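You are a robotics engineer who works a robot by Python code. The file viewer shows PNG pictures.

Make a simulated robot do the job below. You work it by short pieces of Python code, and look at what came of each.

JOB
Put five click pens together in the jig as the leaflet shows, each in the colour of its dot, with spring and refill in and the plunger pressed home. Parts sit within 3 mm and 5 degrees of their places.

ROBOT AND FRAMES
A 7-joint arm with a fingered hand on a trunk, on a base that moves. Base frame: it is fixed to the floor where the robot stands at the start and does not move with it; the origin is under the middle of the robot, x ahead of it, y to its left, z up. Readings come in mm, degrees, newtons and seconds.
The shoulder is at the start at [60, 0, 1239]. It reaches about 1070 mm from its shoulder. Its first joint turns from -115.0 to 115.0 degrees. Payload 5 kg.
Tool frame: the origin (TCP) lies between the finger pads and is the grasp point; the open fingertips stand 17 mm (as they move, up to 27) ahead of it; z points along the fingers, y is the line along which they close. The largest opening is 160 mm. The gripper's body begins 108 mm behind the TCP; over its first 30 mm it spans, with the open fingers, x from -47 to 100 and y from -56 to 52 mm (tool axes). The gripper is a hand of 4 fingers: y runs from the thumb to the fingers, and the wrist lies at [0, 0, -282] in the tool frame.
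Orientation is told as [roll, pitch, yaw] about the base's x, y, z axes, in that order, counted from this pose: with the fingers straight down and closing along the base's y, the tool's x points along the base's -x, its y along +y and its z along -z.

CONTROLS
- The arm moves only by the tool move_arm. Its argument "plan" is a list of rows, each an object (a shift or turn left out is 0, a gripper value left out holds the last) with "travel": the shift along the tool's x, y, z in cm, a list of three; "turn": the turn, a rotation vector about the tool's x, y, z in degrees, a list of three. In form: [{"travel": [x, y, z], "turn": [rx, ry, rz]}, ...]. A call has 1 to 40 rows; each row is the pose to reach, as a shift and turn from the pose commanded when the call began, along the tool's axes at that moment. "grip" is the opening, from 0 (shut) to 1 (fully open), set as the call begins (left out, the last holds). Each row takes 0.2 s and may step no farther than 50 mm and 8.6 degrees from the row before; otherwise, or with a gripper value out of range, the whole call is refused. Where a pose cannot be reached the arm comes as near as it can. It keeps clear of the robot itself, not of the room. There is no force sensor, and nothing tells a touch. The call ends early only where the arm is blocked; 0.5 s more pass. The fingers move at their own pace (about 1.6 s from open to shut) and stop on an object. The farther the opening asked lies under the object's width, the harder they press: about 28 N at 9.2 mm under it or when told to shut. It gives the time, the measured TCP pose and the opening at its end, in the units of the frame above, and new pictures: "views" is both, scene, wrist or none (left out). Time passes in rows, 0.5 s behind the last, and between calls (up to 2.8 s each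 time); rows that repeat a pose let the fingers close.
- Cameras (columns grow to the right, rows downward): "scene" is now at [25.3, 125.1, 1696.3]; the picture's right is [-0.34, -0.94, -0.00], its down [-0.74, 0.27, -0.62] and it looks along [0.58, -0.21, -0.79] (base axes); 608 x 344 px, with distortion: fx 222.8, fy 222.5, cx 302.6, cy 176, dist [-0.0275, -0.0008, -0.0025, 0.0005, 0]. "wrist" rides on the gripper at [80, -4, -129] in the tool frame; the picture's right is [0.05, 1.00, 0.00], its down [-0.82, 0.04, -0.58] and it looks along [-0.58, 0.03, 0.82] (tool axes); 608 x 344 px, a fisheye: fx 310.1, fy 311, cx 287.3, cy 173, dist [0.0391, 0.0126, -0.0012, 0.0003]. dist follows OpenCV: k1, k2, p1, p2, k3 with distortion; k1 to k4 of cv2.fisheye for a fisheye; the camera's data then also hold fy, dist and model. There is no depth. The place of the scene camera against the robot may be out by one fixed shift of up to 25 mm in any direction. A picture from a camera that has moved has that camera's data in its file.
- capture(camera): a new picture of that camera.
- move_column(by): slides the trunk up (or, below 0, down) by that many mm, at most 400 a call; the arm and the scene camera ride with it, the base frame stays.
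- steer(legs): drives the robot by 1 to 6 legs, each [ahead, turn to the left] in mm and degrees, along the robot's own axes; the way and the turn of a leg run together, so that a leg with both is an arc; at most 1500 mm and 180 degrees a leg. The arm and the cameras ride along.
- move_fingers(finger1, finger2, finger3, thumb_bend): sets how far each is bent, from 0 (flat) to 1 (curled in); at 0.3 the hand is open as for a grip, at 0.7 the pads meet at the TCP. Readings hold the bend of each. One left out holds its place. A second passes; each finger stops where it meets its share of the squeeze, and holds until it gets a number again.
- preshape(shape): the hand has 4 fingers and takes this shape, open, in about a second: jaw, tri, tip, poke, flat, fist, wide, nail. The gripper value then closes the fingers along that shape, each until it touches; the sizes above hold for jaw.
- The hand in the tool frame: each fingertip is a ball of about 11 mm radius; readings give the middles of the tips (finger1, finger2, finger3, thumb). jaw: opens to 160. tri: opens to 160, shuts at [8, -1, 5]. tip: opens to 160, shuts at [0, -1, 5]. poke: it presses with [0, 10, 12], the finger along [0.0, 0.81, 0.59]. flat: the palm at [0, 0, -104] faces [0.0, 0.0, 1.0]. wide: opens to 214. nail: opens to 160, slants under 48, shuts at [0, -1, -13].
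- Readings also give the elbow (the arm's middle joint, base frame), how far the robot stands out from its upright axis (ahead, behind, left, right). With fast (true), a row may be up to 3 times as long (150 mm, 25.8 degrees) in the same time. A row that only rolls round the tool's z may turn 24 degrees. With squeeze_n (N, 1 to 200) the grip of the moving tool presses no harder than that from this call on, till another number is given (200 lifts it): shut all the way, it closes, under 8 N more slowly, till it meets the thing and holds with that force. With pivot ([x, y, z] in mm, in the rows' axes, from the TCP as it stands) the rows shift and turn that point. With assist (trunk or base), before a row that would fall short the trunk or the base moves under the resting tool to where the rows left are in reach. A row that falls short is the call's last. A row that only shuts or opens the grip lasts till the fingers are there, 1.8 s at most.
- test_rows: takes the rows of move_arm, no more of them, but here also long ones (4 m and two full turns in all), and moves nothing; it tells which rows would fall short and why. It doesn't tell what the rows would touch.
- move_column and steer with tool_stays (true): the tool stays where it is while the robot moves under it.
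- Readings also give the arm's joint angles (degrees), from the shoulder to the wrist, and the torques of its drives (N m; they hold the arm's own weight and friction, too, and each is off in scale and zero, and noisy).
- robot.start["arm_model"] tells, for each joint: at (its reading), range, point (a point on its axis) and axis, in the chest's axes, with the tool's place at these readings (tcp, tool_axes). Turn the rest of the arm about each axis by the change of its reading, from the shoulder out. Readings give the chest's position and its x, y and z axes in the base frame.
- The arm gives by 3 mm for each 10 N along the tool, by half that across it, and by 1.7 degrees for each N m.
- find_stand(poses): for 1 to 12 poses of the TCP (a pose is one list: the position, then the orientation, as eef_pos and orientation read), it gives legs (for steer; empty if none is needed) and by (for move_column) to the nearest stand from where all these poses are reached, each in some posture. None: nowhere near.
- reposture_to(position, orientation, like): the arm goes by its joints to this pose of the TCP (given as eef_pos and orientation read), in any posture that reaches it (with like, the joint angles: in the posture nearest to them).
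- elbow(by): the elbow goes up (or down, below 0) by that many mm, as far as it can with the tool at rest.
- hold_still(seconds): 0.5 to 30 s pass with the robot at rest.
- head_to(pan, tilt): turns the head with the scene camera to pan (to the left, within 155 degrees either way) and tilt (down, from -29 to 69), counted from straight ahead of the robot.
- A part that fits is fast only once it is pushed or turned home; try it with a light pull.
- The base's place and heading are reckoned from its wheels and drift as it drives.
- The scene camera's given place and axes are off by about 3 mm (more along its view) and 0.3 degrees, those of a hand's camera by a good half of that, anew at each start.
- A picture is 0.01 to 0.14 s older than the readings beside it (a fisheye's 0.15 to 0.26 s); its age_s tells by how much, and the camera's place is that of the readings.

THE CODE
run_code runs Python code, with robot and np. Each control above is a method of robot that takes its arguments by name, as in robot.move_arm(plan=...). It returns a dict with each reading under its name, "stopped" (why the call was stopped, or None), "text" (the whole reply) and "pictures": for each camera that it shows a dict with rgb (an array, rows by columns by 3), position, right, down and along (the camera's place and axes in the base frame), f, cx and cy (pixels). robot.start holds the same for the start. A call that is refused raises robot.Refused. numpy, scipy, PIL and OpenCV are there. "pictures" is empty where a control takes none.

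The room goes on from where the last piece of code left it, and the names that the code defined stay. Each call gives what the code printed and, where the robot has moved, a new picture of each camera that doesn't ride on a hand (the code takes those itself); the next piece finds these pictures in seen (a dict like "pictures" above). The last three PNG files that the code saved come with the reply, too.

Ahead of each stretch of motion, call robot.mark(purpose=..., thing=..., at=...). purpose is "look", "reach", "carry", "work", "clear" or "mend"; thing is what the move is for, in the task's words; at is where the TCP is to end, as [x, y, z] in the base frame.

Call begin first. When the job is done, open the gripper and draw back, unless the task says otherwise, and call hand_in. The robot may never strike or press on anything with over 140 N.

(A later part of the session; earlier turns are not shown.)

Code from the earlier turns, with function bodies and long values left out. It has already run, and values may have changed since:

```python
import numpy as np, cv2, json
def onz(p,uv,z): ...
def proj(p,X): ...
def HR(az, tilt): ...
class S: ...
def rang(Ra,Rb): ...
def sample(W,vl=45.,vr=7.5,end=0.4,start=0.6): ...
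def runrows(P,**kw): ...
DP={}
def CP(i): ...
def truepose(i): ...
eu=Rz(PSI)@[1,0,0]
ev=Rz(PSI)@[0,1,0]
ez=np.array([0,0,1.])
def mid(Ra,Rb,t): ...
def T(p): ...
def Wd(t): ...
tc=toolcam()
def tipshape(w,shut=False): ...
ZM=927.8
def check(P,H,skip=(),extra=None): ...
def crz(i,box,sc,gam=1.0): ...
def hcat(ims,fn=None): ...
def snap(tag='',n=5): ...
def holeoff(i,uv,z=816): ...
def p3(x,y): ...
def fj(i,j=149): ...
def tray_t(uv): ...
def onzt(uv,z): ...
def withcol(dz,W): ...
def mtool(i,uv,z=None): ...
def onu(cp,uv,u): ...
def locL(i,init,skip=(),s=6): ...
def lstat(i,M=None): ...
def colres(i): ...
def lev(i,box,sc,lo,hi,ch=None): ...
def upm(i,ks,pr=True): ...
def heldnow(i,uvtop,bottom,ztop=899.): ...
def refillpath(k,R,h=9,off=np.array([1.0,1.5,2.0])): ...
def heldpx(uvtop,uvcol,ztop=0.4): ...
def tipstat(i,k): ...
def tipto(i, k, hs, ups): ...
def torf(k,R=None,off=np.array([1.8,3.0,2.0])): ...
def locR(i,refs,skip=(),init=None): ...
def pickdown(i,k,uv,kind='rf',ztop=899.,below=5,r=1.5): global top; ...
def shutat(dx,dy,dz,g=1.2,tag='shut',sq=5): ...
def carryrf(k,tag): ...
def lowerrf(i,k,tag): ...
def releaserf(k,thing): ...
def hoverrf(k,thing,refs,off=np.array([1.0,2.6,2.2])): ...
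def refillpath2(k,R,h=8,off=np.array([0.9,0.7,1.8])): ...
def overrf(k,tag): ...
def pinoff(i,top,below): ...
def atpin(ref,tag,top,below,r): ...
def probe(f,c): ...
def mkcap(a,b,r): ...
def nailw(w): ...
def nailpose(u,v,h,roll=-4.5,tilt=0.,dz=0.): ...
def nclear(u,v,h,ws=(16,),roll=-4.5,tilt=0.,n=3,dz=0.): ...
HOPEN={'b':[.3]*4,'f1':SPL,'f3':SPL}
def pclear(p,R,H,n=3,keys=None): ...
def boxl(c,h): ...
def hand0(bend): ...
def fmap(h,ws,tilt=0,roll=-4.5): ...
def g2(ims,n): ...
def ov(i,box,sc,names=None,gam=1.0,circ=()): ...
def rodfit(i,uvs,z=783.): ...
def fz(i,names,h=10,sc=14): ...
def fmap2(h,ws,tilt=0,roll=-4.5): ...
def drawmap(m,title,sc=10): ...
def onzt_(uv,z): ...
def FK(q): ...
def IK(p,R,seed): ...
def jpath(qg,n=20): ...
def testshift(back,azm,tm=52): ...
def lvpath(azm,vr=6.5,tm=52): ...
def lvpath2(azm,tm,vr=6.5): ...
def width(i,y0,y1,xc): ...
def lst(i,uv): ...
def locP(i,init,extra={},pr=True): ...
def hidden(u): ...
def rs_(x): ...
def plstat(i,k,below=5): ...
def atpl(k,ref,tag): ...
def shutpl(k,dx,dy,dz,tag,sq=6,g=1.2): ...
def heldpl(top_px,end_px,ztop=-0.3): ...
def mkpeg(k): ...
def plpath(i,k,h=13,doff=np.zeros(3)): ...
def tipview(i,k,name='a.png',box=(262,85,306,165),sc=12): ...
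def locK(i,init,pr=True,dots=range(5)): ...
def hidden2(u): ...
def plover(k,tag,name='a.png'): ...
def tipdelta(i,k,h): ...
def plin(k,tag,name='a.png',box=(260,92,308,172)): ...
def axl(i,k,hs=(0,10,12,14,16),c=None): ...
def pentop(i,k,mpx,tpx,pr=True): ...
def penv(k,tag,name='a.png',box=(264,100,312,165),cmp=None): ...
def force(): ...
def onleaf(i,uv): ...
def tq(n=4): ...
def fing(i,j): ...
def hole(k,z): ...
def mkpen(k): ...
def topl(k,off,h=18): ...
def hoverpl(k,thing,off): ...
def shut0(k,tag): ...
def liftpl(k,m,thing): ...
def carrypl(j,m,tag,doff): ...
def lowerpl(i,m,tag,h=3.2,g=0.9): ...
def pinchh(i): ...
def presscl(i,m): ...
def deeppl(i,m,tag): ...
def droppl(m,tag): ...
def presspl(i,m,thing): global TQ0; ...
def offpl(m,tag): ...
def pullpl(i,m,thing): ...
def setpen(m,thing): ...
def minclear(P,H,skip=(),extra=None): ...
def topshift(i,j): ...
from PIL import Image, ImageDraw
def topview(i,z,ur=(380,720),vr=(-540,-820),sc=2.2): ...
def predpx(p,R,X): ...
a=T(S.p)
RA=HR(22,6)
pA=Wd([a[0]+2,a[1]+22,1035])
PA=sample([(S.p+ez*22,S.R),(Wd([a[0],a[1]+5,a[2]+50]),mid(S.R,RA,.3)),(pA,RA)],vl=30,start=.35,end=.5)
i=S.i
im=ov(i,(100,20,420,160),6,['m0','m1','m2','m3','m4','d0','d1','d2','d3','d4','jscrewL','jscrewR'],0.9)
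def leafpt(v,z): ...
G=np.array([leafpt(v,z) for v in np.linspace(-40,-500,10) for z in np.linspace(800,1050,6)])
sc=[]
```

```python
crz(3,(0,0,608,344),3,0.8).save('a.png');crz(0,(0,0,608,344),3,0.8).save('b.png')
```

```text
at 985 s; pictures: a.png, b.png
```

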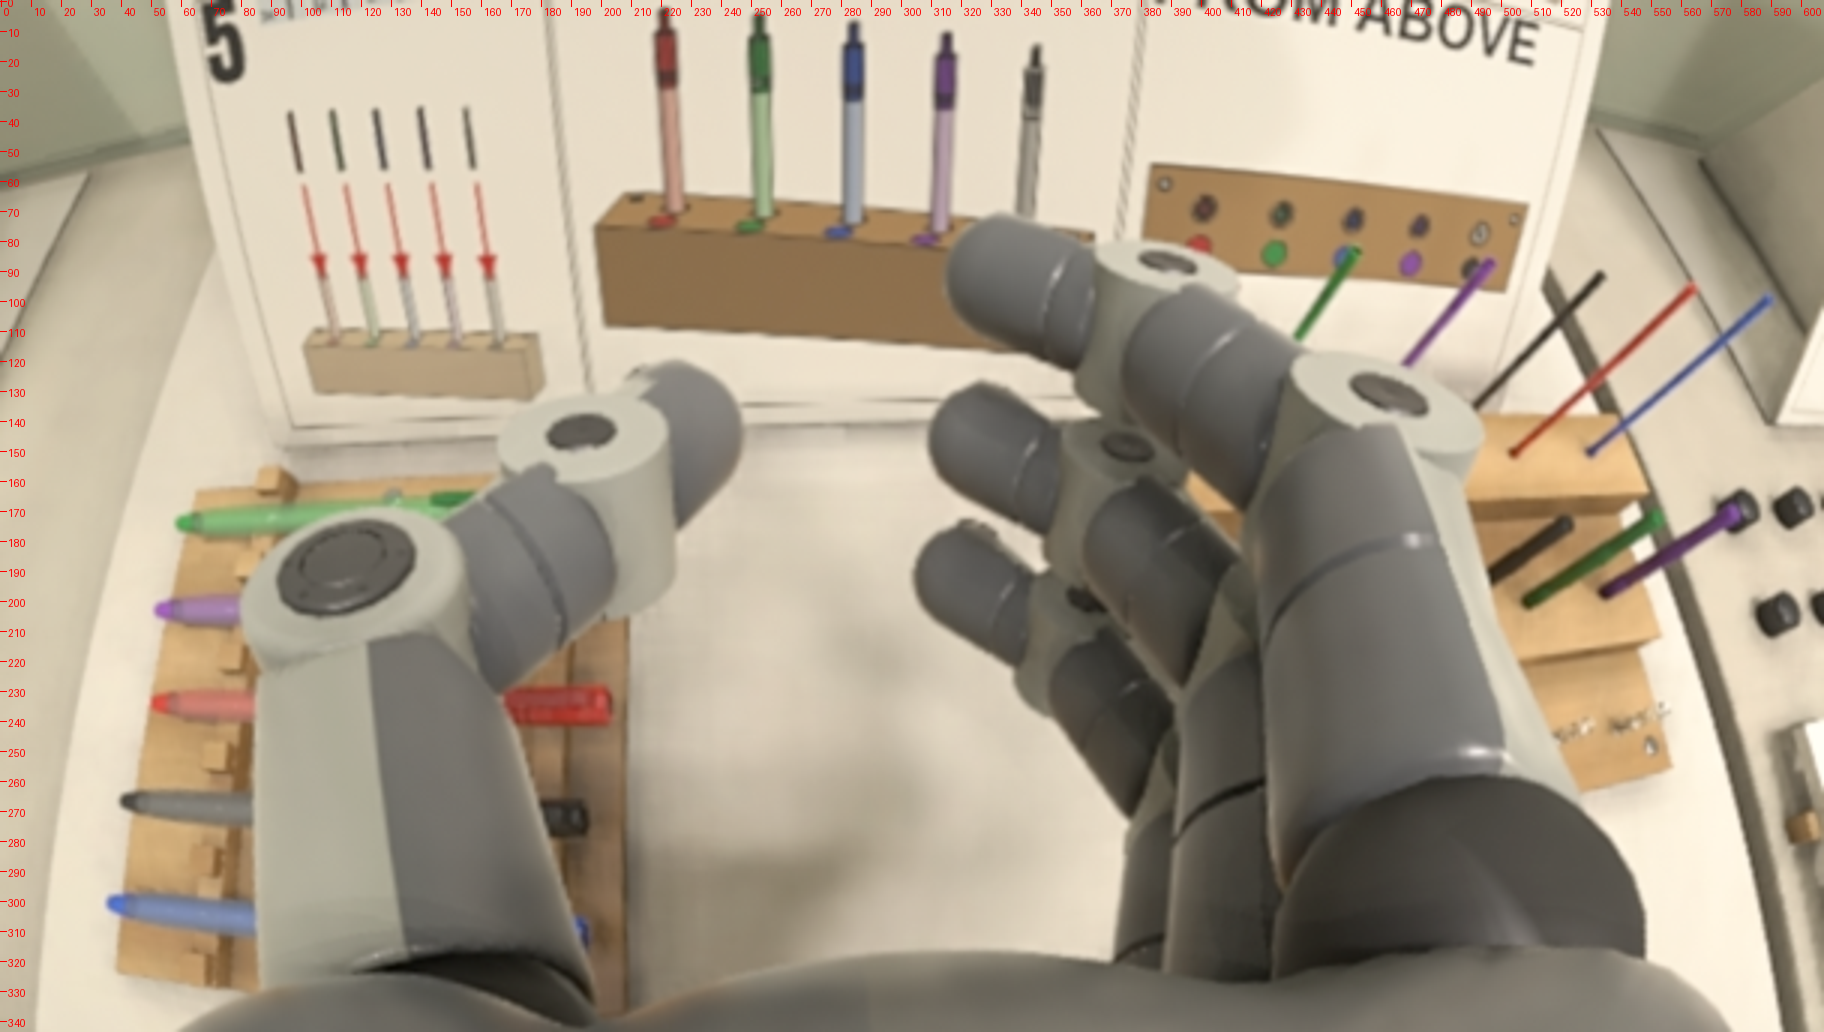

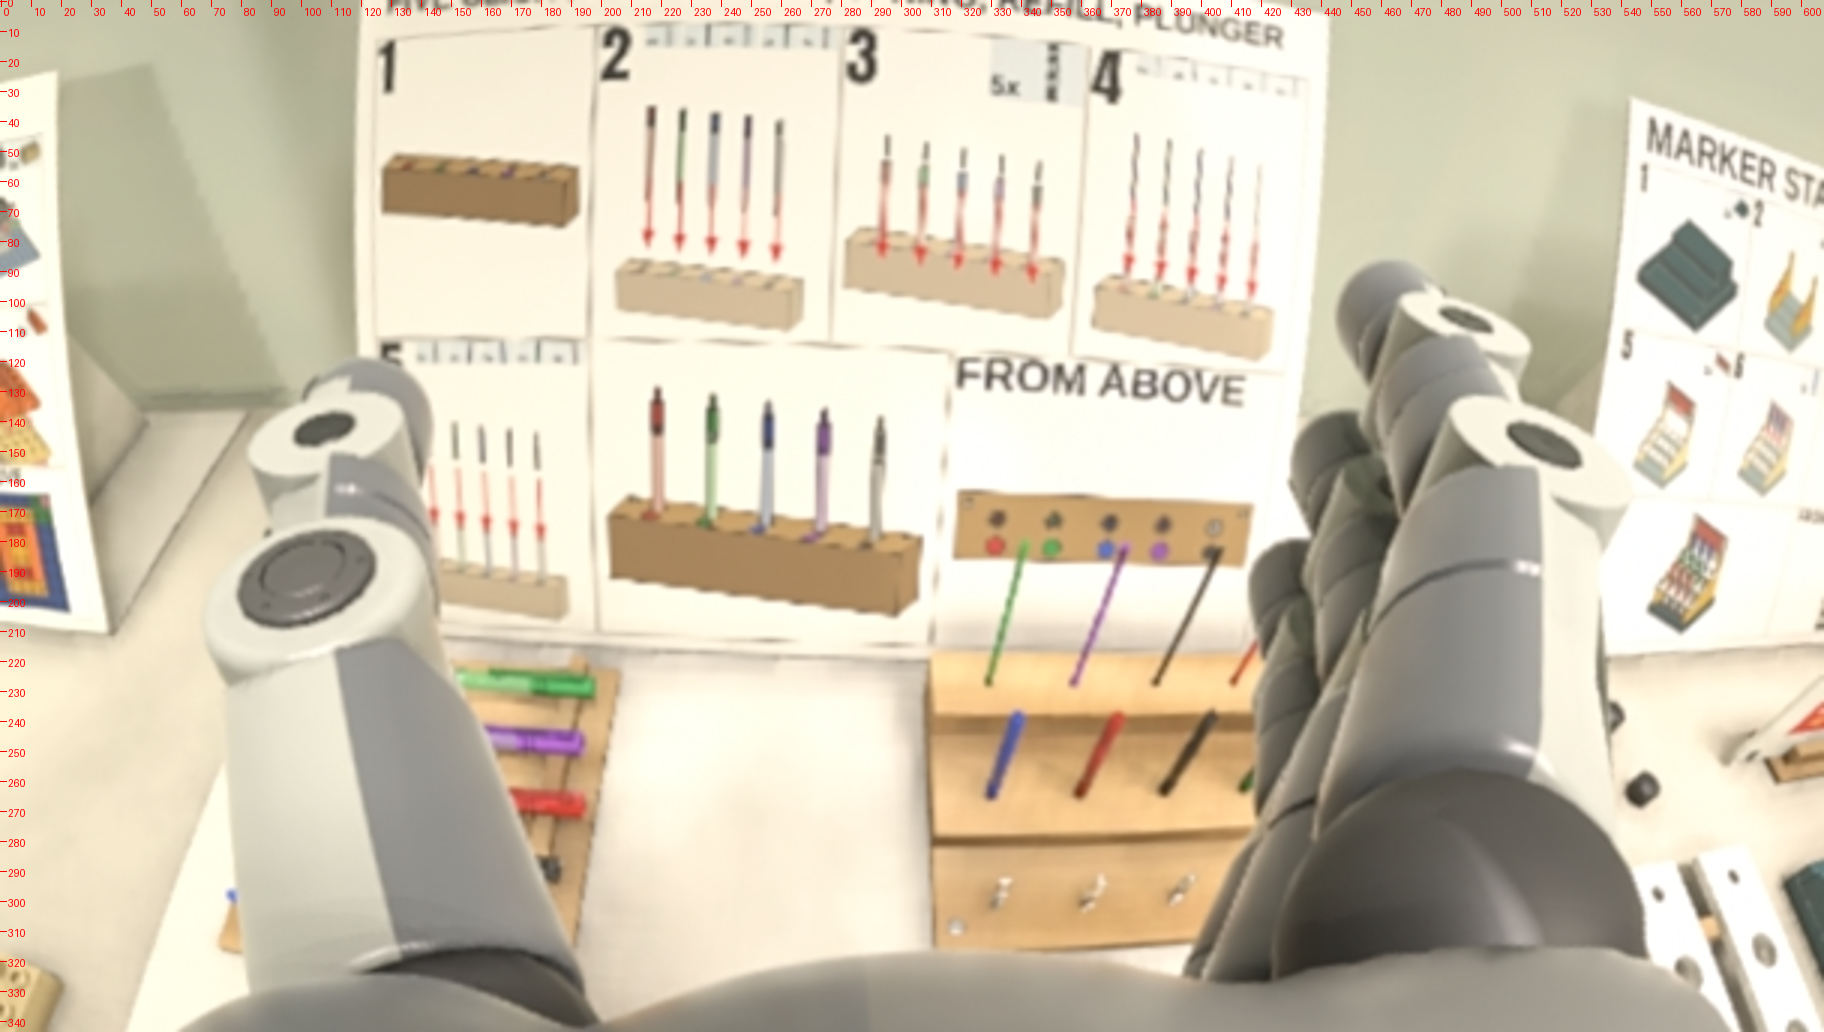

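```python
crz(3,(205,0,365,90),11,0.7).save('a.png');crz(3,(375,45,515,105),13,0.7).save('b.png');crz(2,(375,45,515,105),13,0.7).save('c.png')
```

```text
at 985 s; pictures: a.png, b.png, c.png
```

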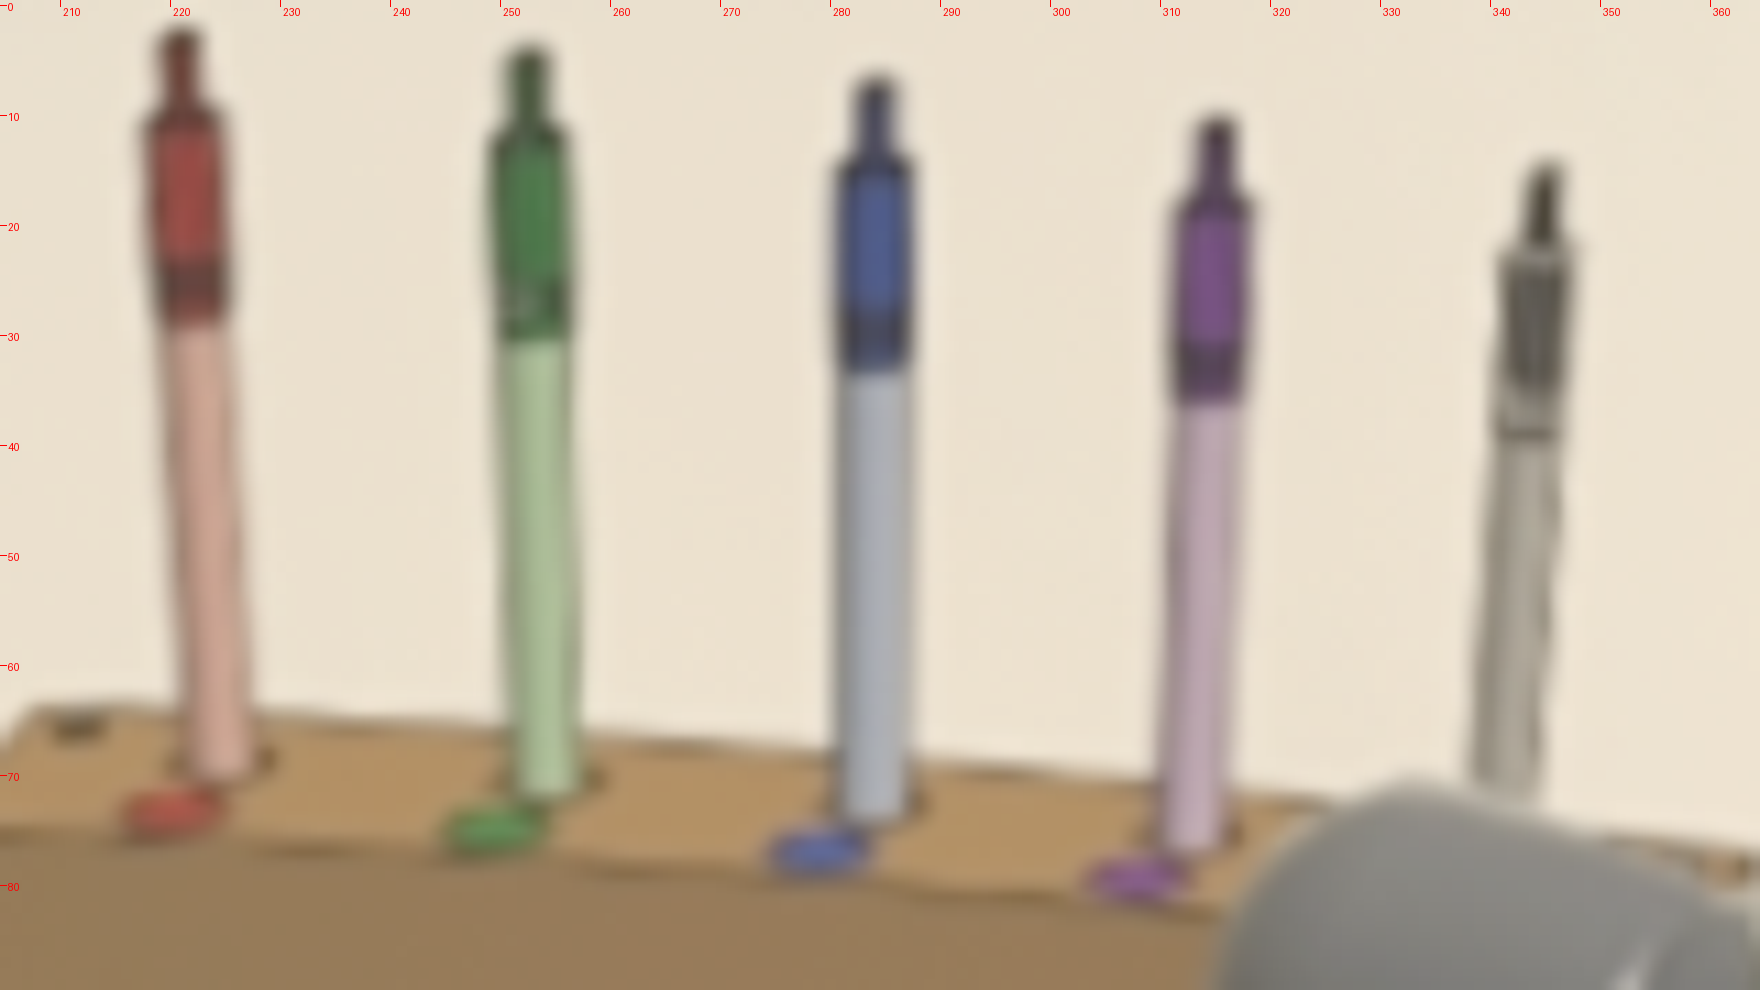

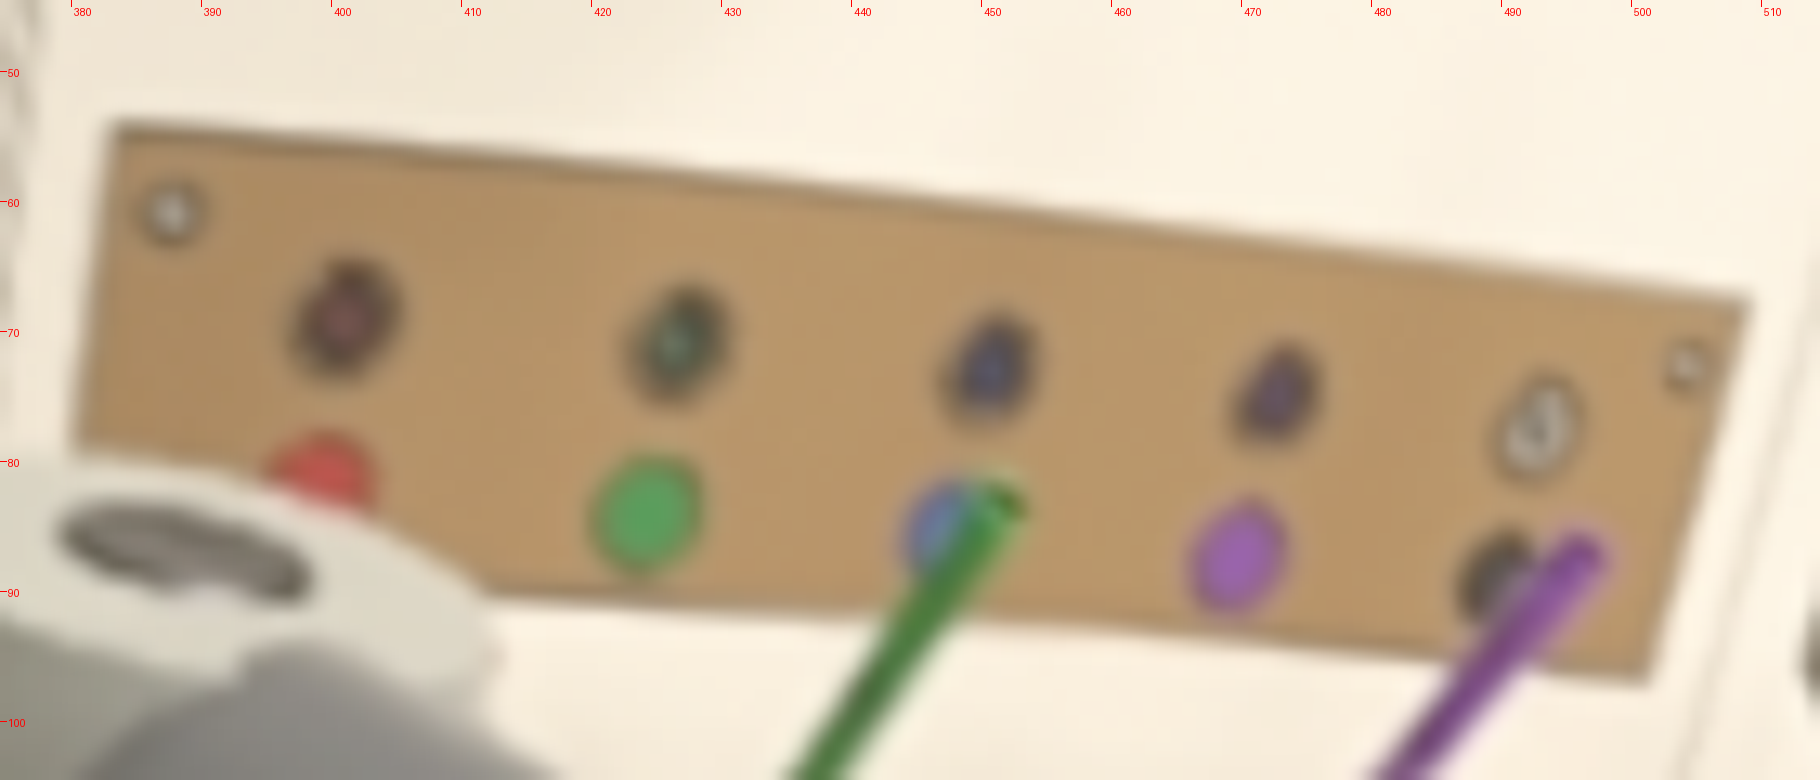

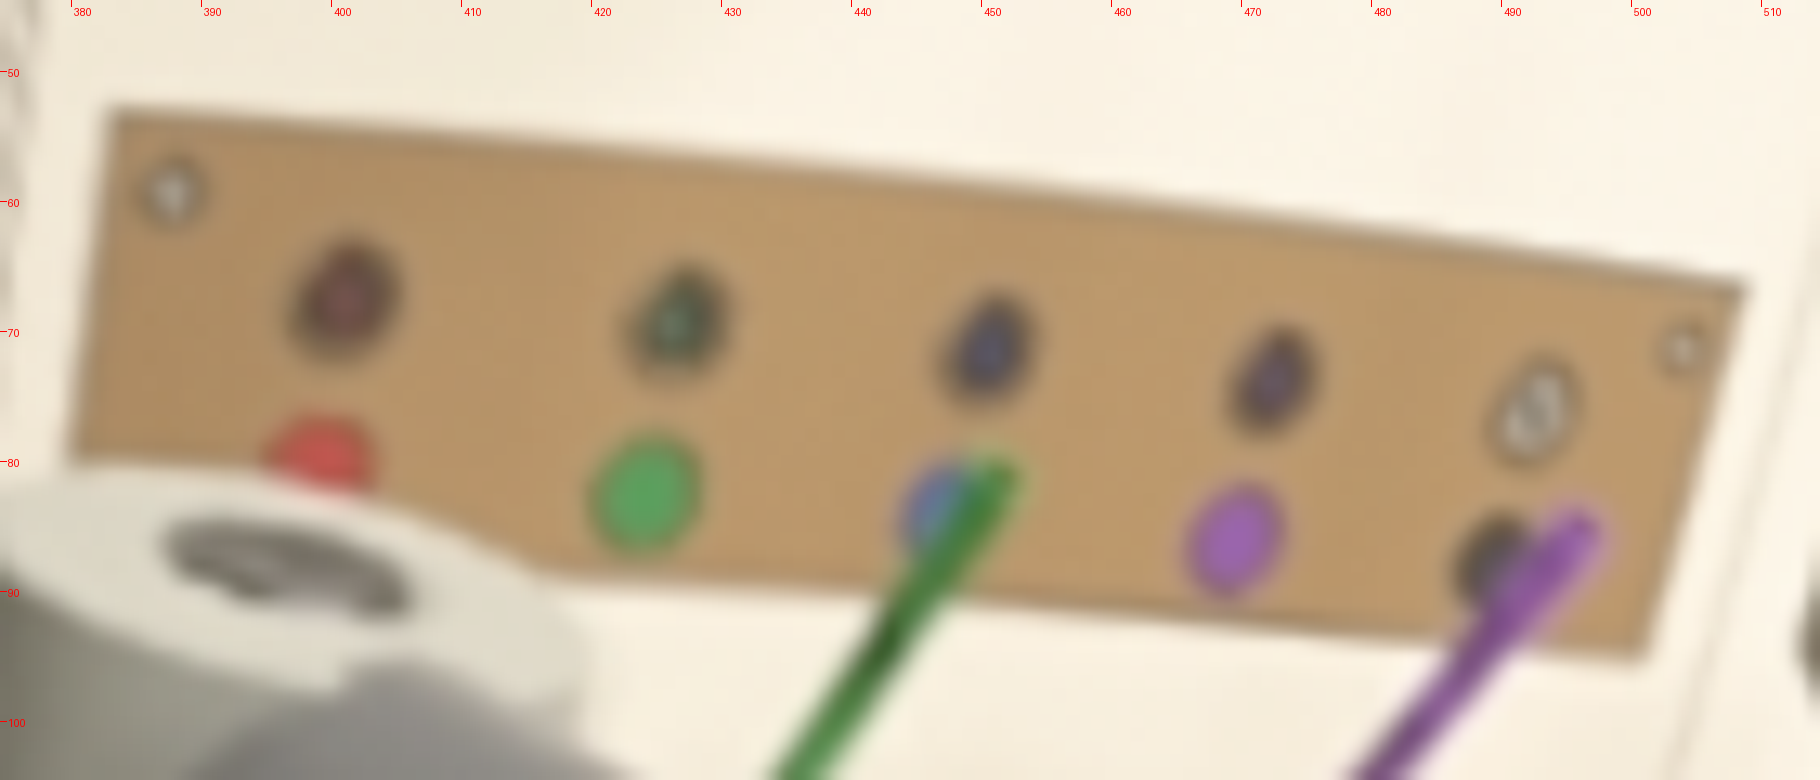

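```python
hcat([crz(k,(150,0,450,344),2,0.8) for k in (53,54,55)],'a.png')
hcat([crz(k,(0,0,608,344),1,0.8) for k in (1,4,6)],'b.png')
crz(326,(0,0,608,344),3,0.8).save('c.png')
```

```text
at 985 s; pictures: a.png, b.png, c.png
```

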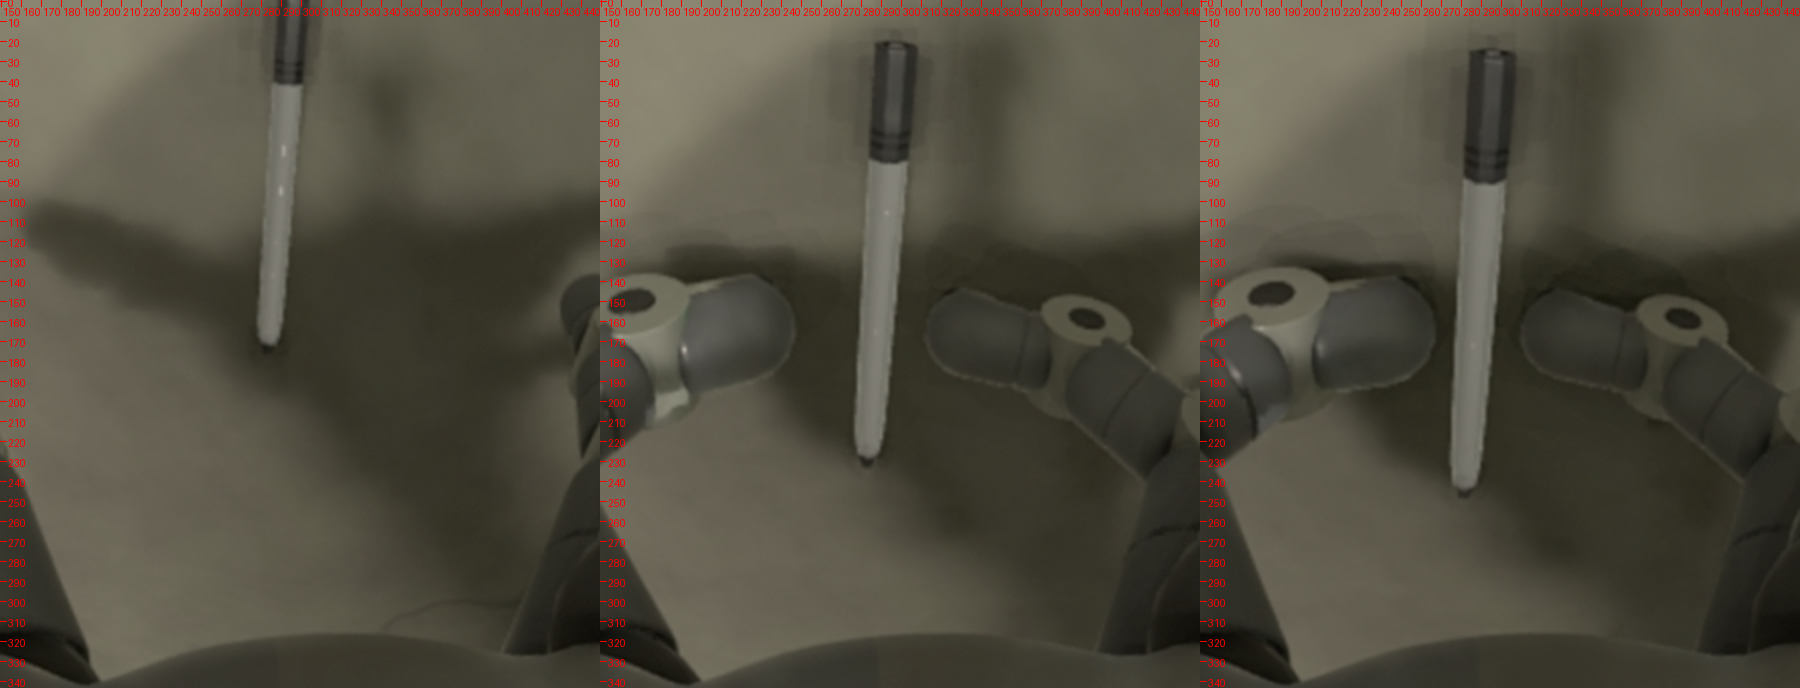

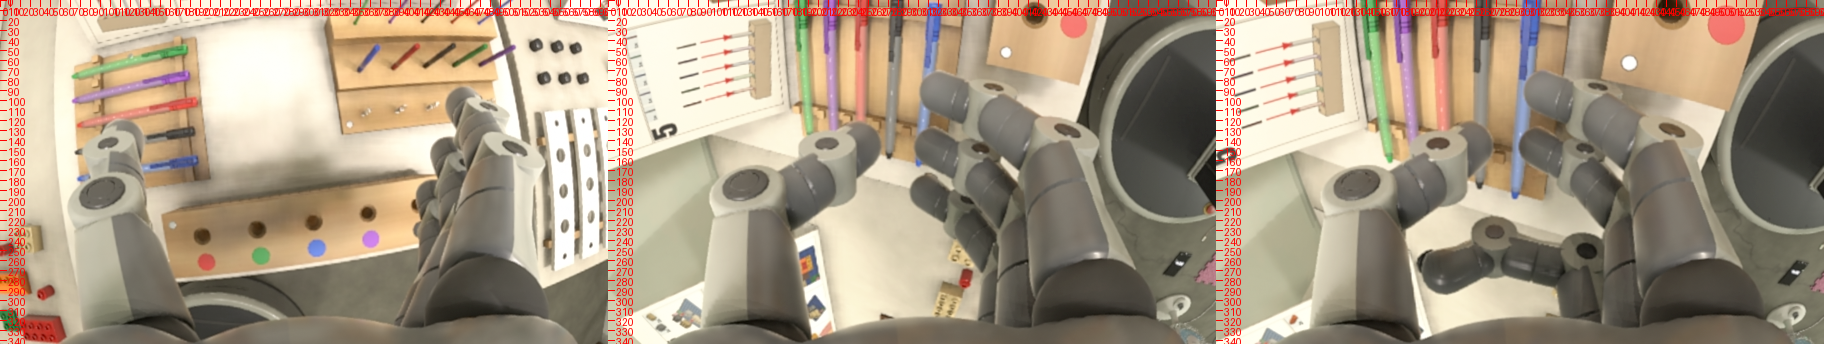

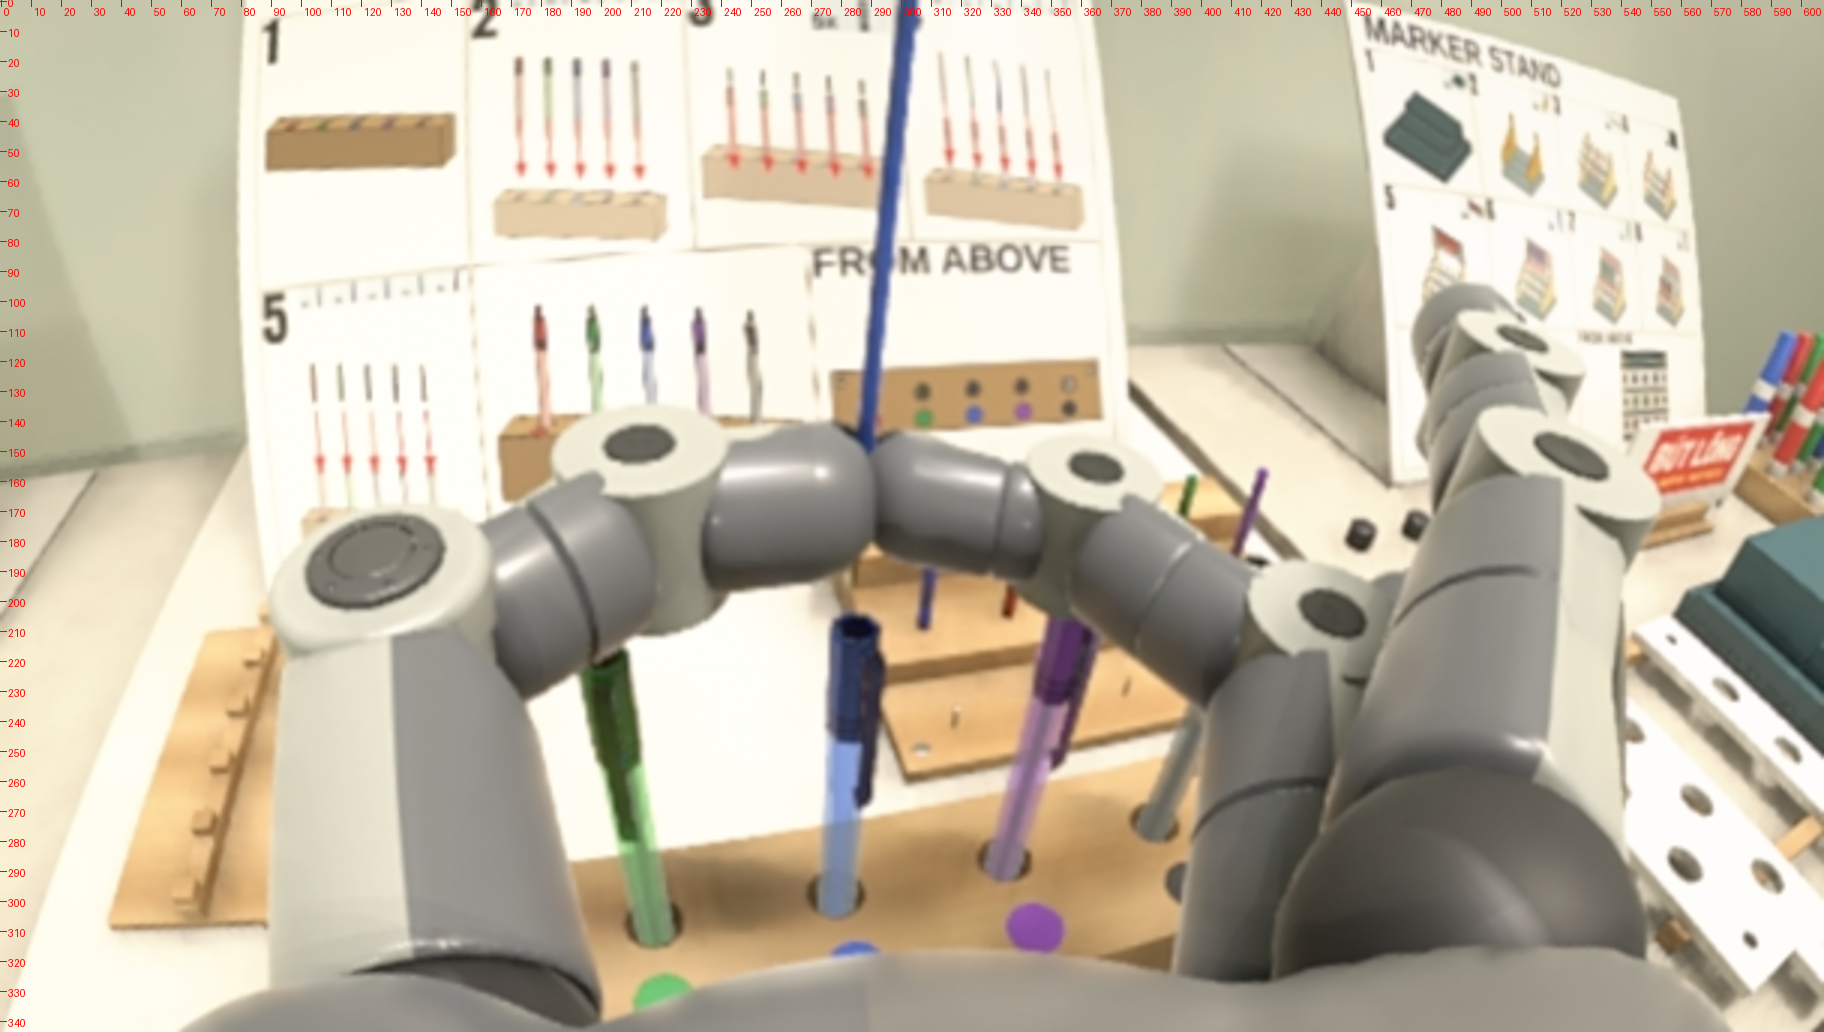

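```python
S.off=truepose(433)[0]-S.p
a=T(S.p);RB=HR(12,28);pB=Wd([500,-295,1115])
PB=sample([(Wd([a[0]-18,a[1]+4,a[2]+42]),mid(S.R,RB,.45)),(pB,RB)],vl=24,vr=5.5,start=.6,end=.4)
check(PB,HOPEN)
print(predpx(pB,RB,[hole(k,ZM+11) for k in range(5)]).round(),predpx(pB,RB,[hole(k,837) for k in range(5)]).round())
print(minclear(PB,HOPEN))
```

```text
q range [ 21.  -3.  27. 125. -27.   7.  31.] [ 50.  23.  53. 150.  50.  29.  87.] max step [13.8  5.9 13.2  6.  35.2  6.6 33.3]
6 rows; nearest: [(78.7, 'pen4', 'f2tip', 0), (78.9, 'pen1', 'thtip', 0), (80.1, 'pen0', 'thtip', 0), (89.4, 'bar4', 'f2tip', 0)]
would fall short: row 6 (row 6: joint 4 at its end (1 is at the shoulder); short by 11.0 mm and 2.0 degrees; the last pose is in reach with the trunk moved by -50.0 mm; with assist the robot looks for a place from which the rows are in reach)
[[191.  66.]
 [234.  67.]
 [278.  70.]
 [322.  74.]
 [365.  79.]] [[212.  81.]
 [245.  83.]
 [278.  85.]
 [312.  88.]
 [345.  91.]]
78.72967917994065
at 985 s; pictures: scene
```

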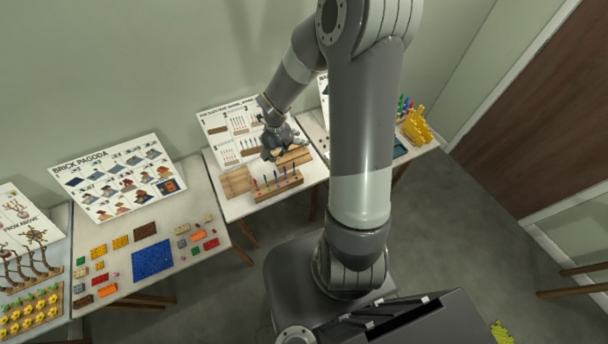

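```python
for u,z in ((545,1130),(530,1120),(555,1140)):
    pB=Wd([u,a[1],z]);PB=sample([(Wd([a[0]*.75+u*.25,a[1],a[2]*.55+z*.45]),S.R),(pB,S.R)],vl=18,start=.6,end=.4)
    print(u,z);check(PB,HOPEN)
```

```text
545 1130
q range [ 20.  13.  27. 122. -29.  35.  70.] [ 28.  26.  34. 124. -21.  46.  82.] max step [1.4 2.5 1.4 0.5 1.6 2.2 2.3]
7 rows; nearest: [(77.5, 'pen1', 'thtip', 0), (77.5, 'pen4', 'f2tip', 0), (79.0, 'pen0', 'thtip', 0), (88.2, 'bar1', 'thtip', 0)]
every row is in reach
530 1120
q range [ 20.  12.  27. 122. -29.  35.  70.] [ 28.  26.  34. 127. -20.  43.  82.] max step [1.6 2.7 1.4 1.1 1.9 1.9 2.3]
7 rows; nearest: [(77.3, 'pen4', 'f2tip', 0), (77.4, 'pen1', 'thtip', 0), (78.9, 'pen0', 'thtip', 0), (87.9, 'bar4', 'f2tip', 0)]
every row is in reach
555 1140
q range [ 20.  13.  27. 122. -29.  35.  69.] [ 27.  26.  34. 122. -22.  48.  82.] max step [1.2 2.1 1.3 0.1 1.3 2.2 2.1]
8 rows; nearest: [(77.1, 'pen1', 'thtip', 0), (77.2, 'pen4', 'f2tip', 0), (78.6, 'pen0', 'thtip', 0), (87.9, 'bar1', 'thtip', 0)]
every row is in reach
at 985 s; pictures: scene
```

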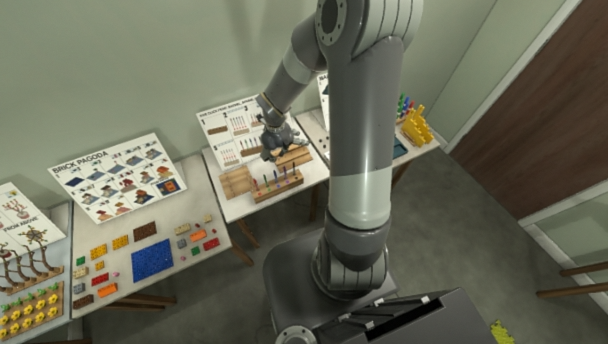

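```python
u,z=545,1130
pB=Wd([u,a[1],z]);PB=sample([(Wd([a[0]*.75+u*.25,a[1],a[2]*.55+z*.45]),S.R),(pB,S.R)],vl=18,start=.6,end=.4)
robot.mark(purpose='clear',thing='click pens',at=[float(x) for x in pB+S.off])
runrows(PB,grip=1.0,squeeze_n=200)
snap('final',1);snap('final avg',25);i=S.i
print(S.last['gripper_width'])
crz(i,(0,0,608,344),3,0.8).save('a.png')
sc_=robot.capture(camera='scene');print(sc_.get('gripper_width'))
im=sc_['pictures']['scene']['rgb'];Image.fromarray(im).crop((190,90,450,240)).resize((1820,1050),Image.LANCZOS).save('b.png')
```

```text
t 986.9 stop None T [ 538.1 -307.3 1120.5] w 159.9 q [29.0, 13.2, 35.0, 123.9, -21.8, 46.2, 70.0] chest 1278.6
   err [-6.8 -1.4 -9.5] [-0.24 -0.21  0.89]
pic 434 final
pic 435 final avg
159.9
None
at 987 s; pictures: scene, a.png, b.png
```

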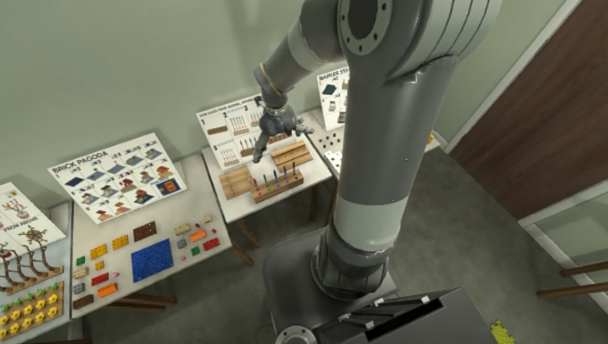

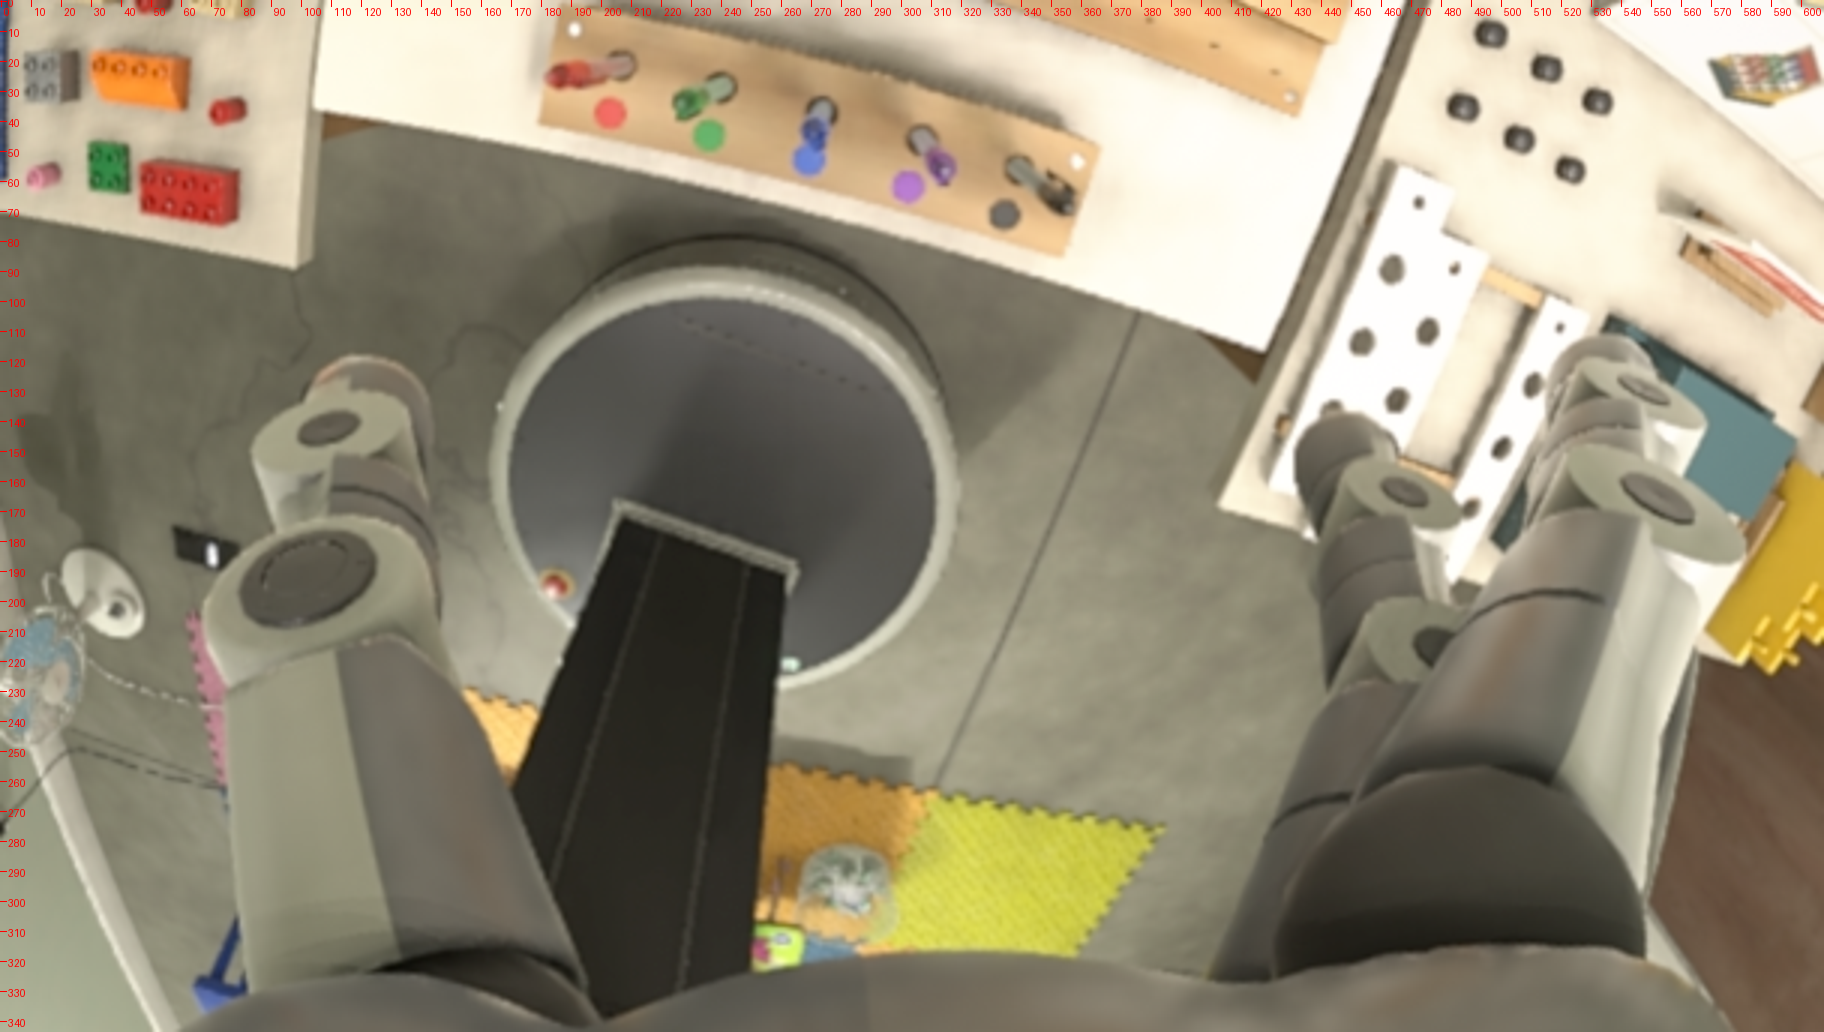

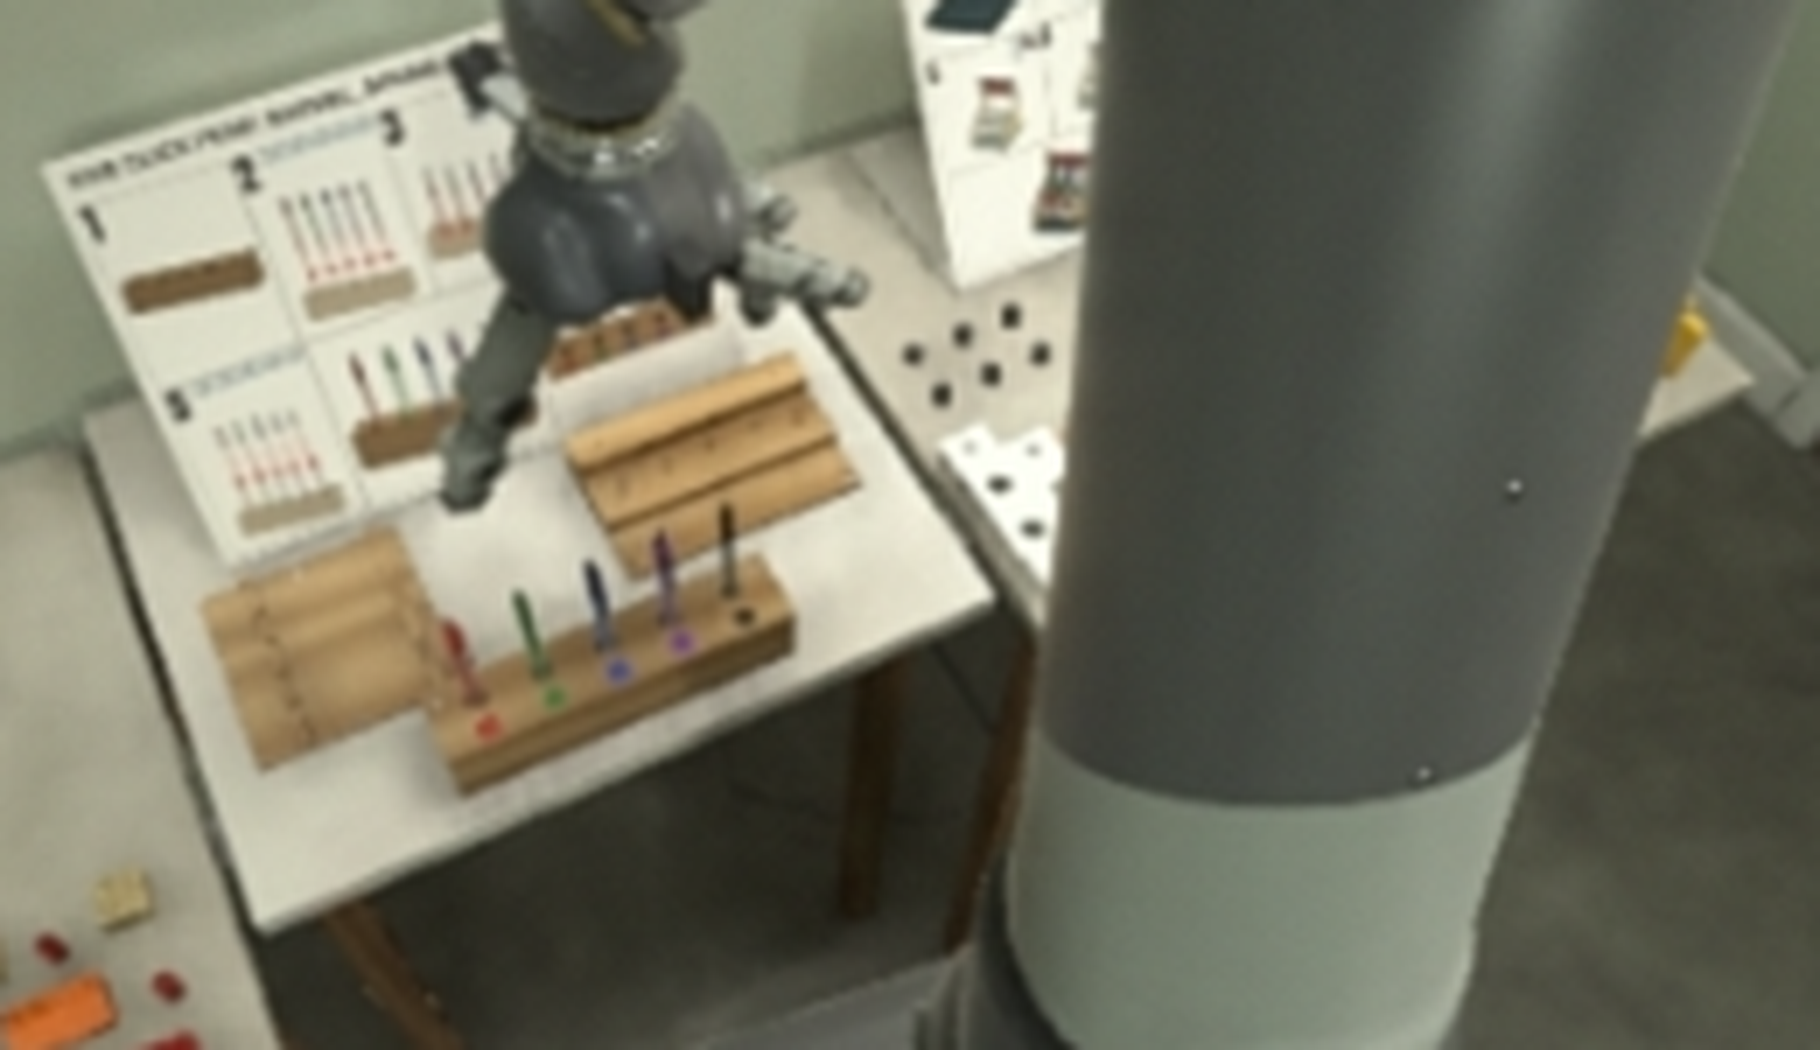

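```python
cp=CP(433);ims=[]
for k in range(5):
    c=proj(cp,hole(k,ZM+5))[0];box=(int(c[0])-14,int(c[1])-16,int(c[0])+14,int(c[1])+14);s=13
    im=Image.fromarray(np.clip(S.pics[433]['rgb'],0,255).astype(np.uint8)).crop(box).resize((28*s,30*s),Image.LANCZOS)
    im2=im.copy();d=ImageDraw.Draw(im2)
    for zz,r,cn in ((ZM,4.6,'cyan'),(ZM+11,2.4,'yellow')):
        t=np.linspace(0,2*np.pi,40);X=hole(k,zz)+r*(np.outer(np.cos(t),eu)+np.outer(np.sin(t),ev));u=(proj(cp,X)-box[:2]+.5)*s
        d.line([tuple(p) for p in u],fill=cn)
    o=Image.new('RGB',(28*s,60*s));o.paste(im,(0,0));o.paste(im2,(0,30*s));ims.append(o)
    print(k,proj(cp,hole(k,ZM+11))[0].round(1))
hcat(ims,'a.png')
for k,px in enumerate([(141.6,68.6),(197.6,80.2),(256.6,93.8),(314.3,109.0),(369.0,124.3)]):
    X=onz(cp,[px],ZM+11)[0];dd=T(X)-T(hole(k,ZM+11));print(k,dd[:2].round(1),'lean deg',np.degrees(np.hypot(*dd[:2])/(ZM+11-790)).round(2))
```

```text
0 [140.8  68.3]
1 [196.7  80. ]
2 [255.8  93.9]
3 [314.5 109.3]
4 [369.3 125.1]
0 [-0.1 -0.7] lean deg 0.27
1 [ 0.  -0.7] lean deg 0.28
2 [ 0.3 -0.6] lean deg 0.24
3 [0.2 0.3] lean deg 0.13
4 [0.6 0.5] lean deg 0.3
at 987 s; pictures: a.png
```

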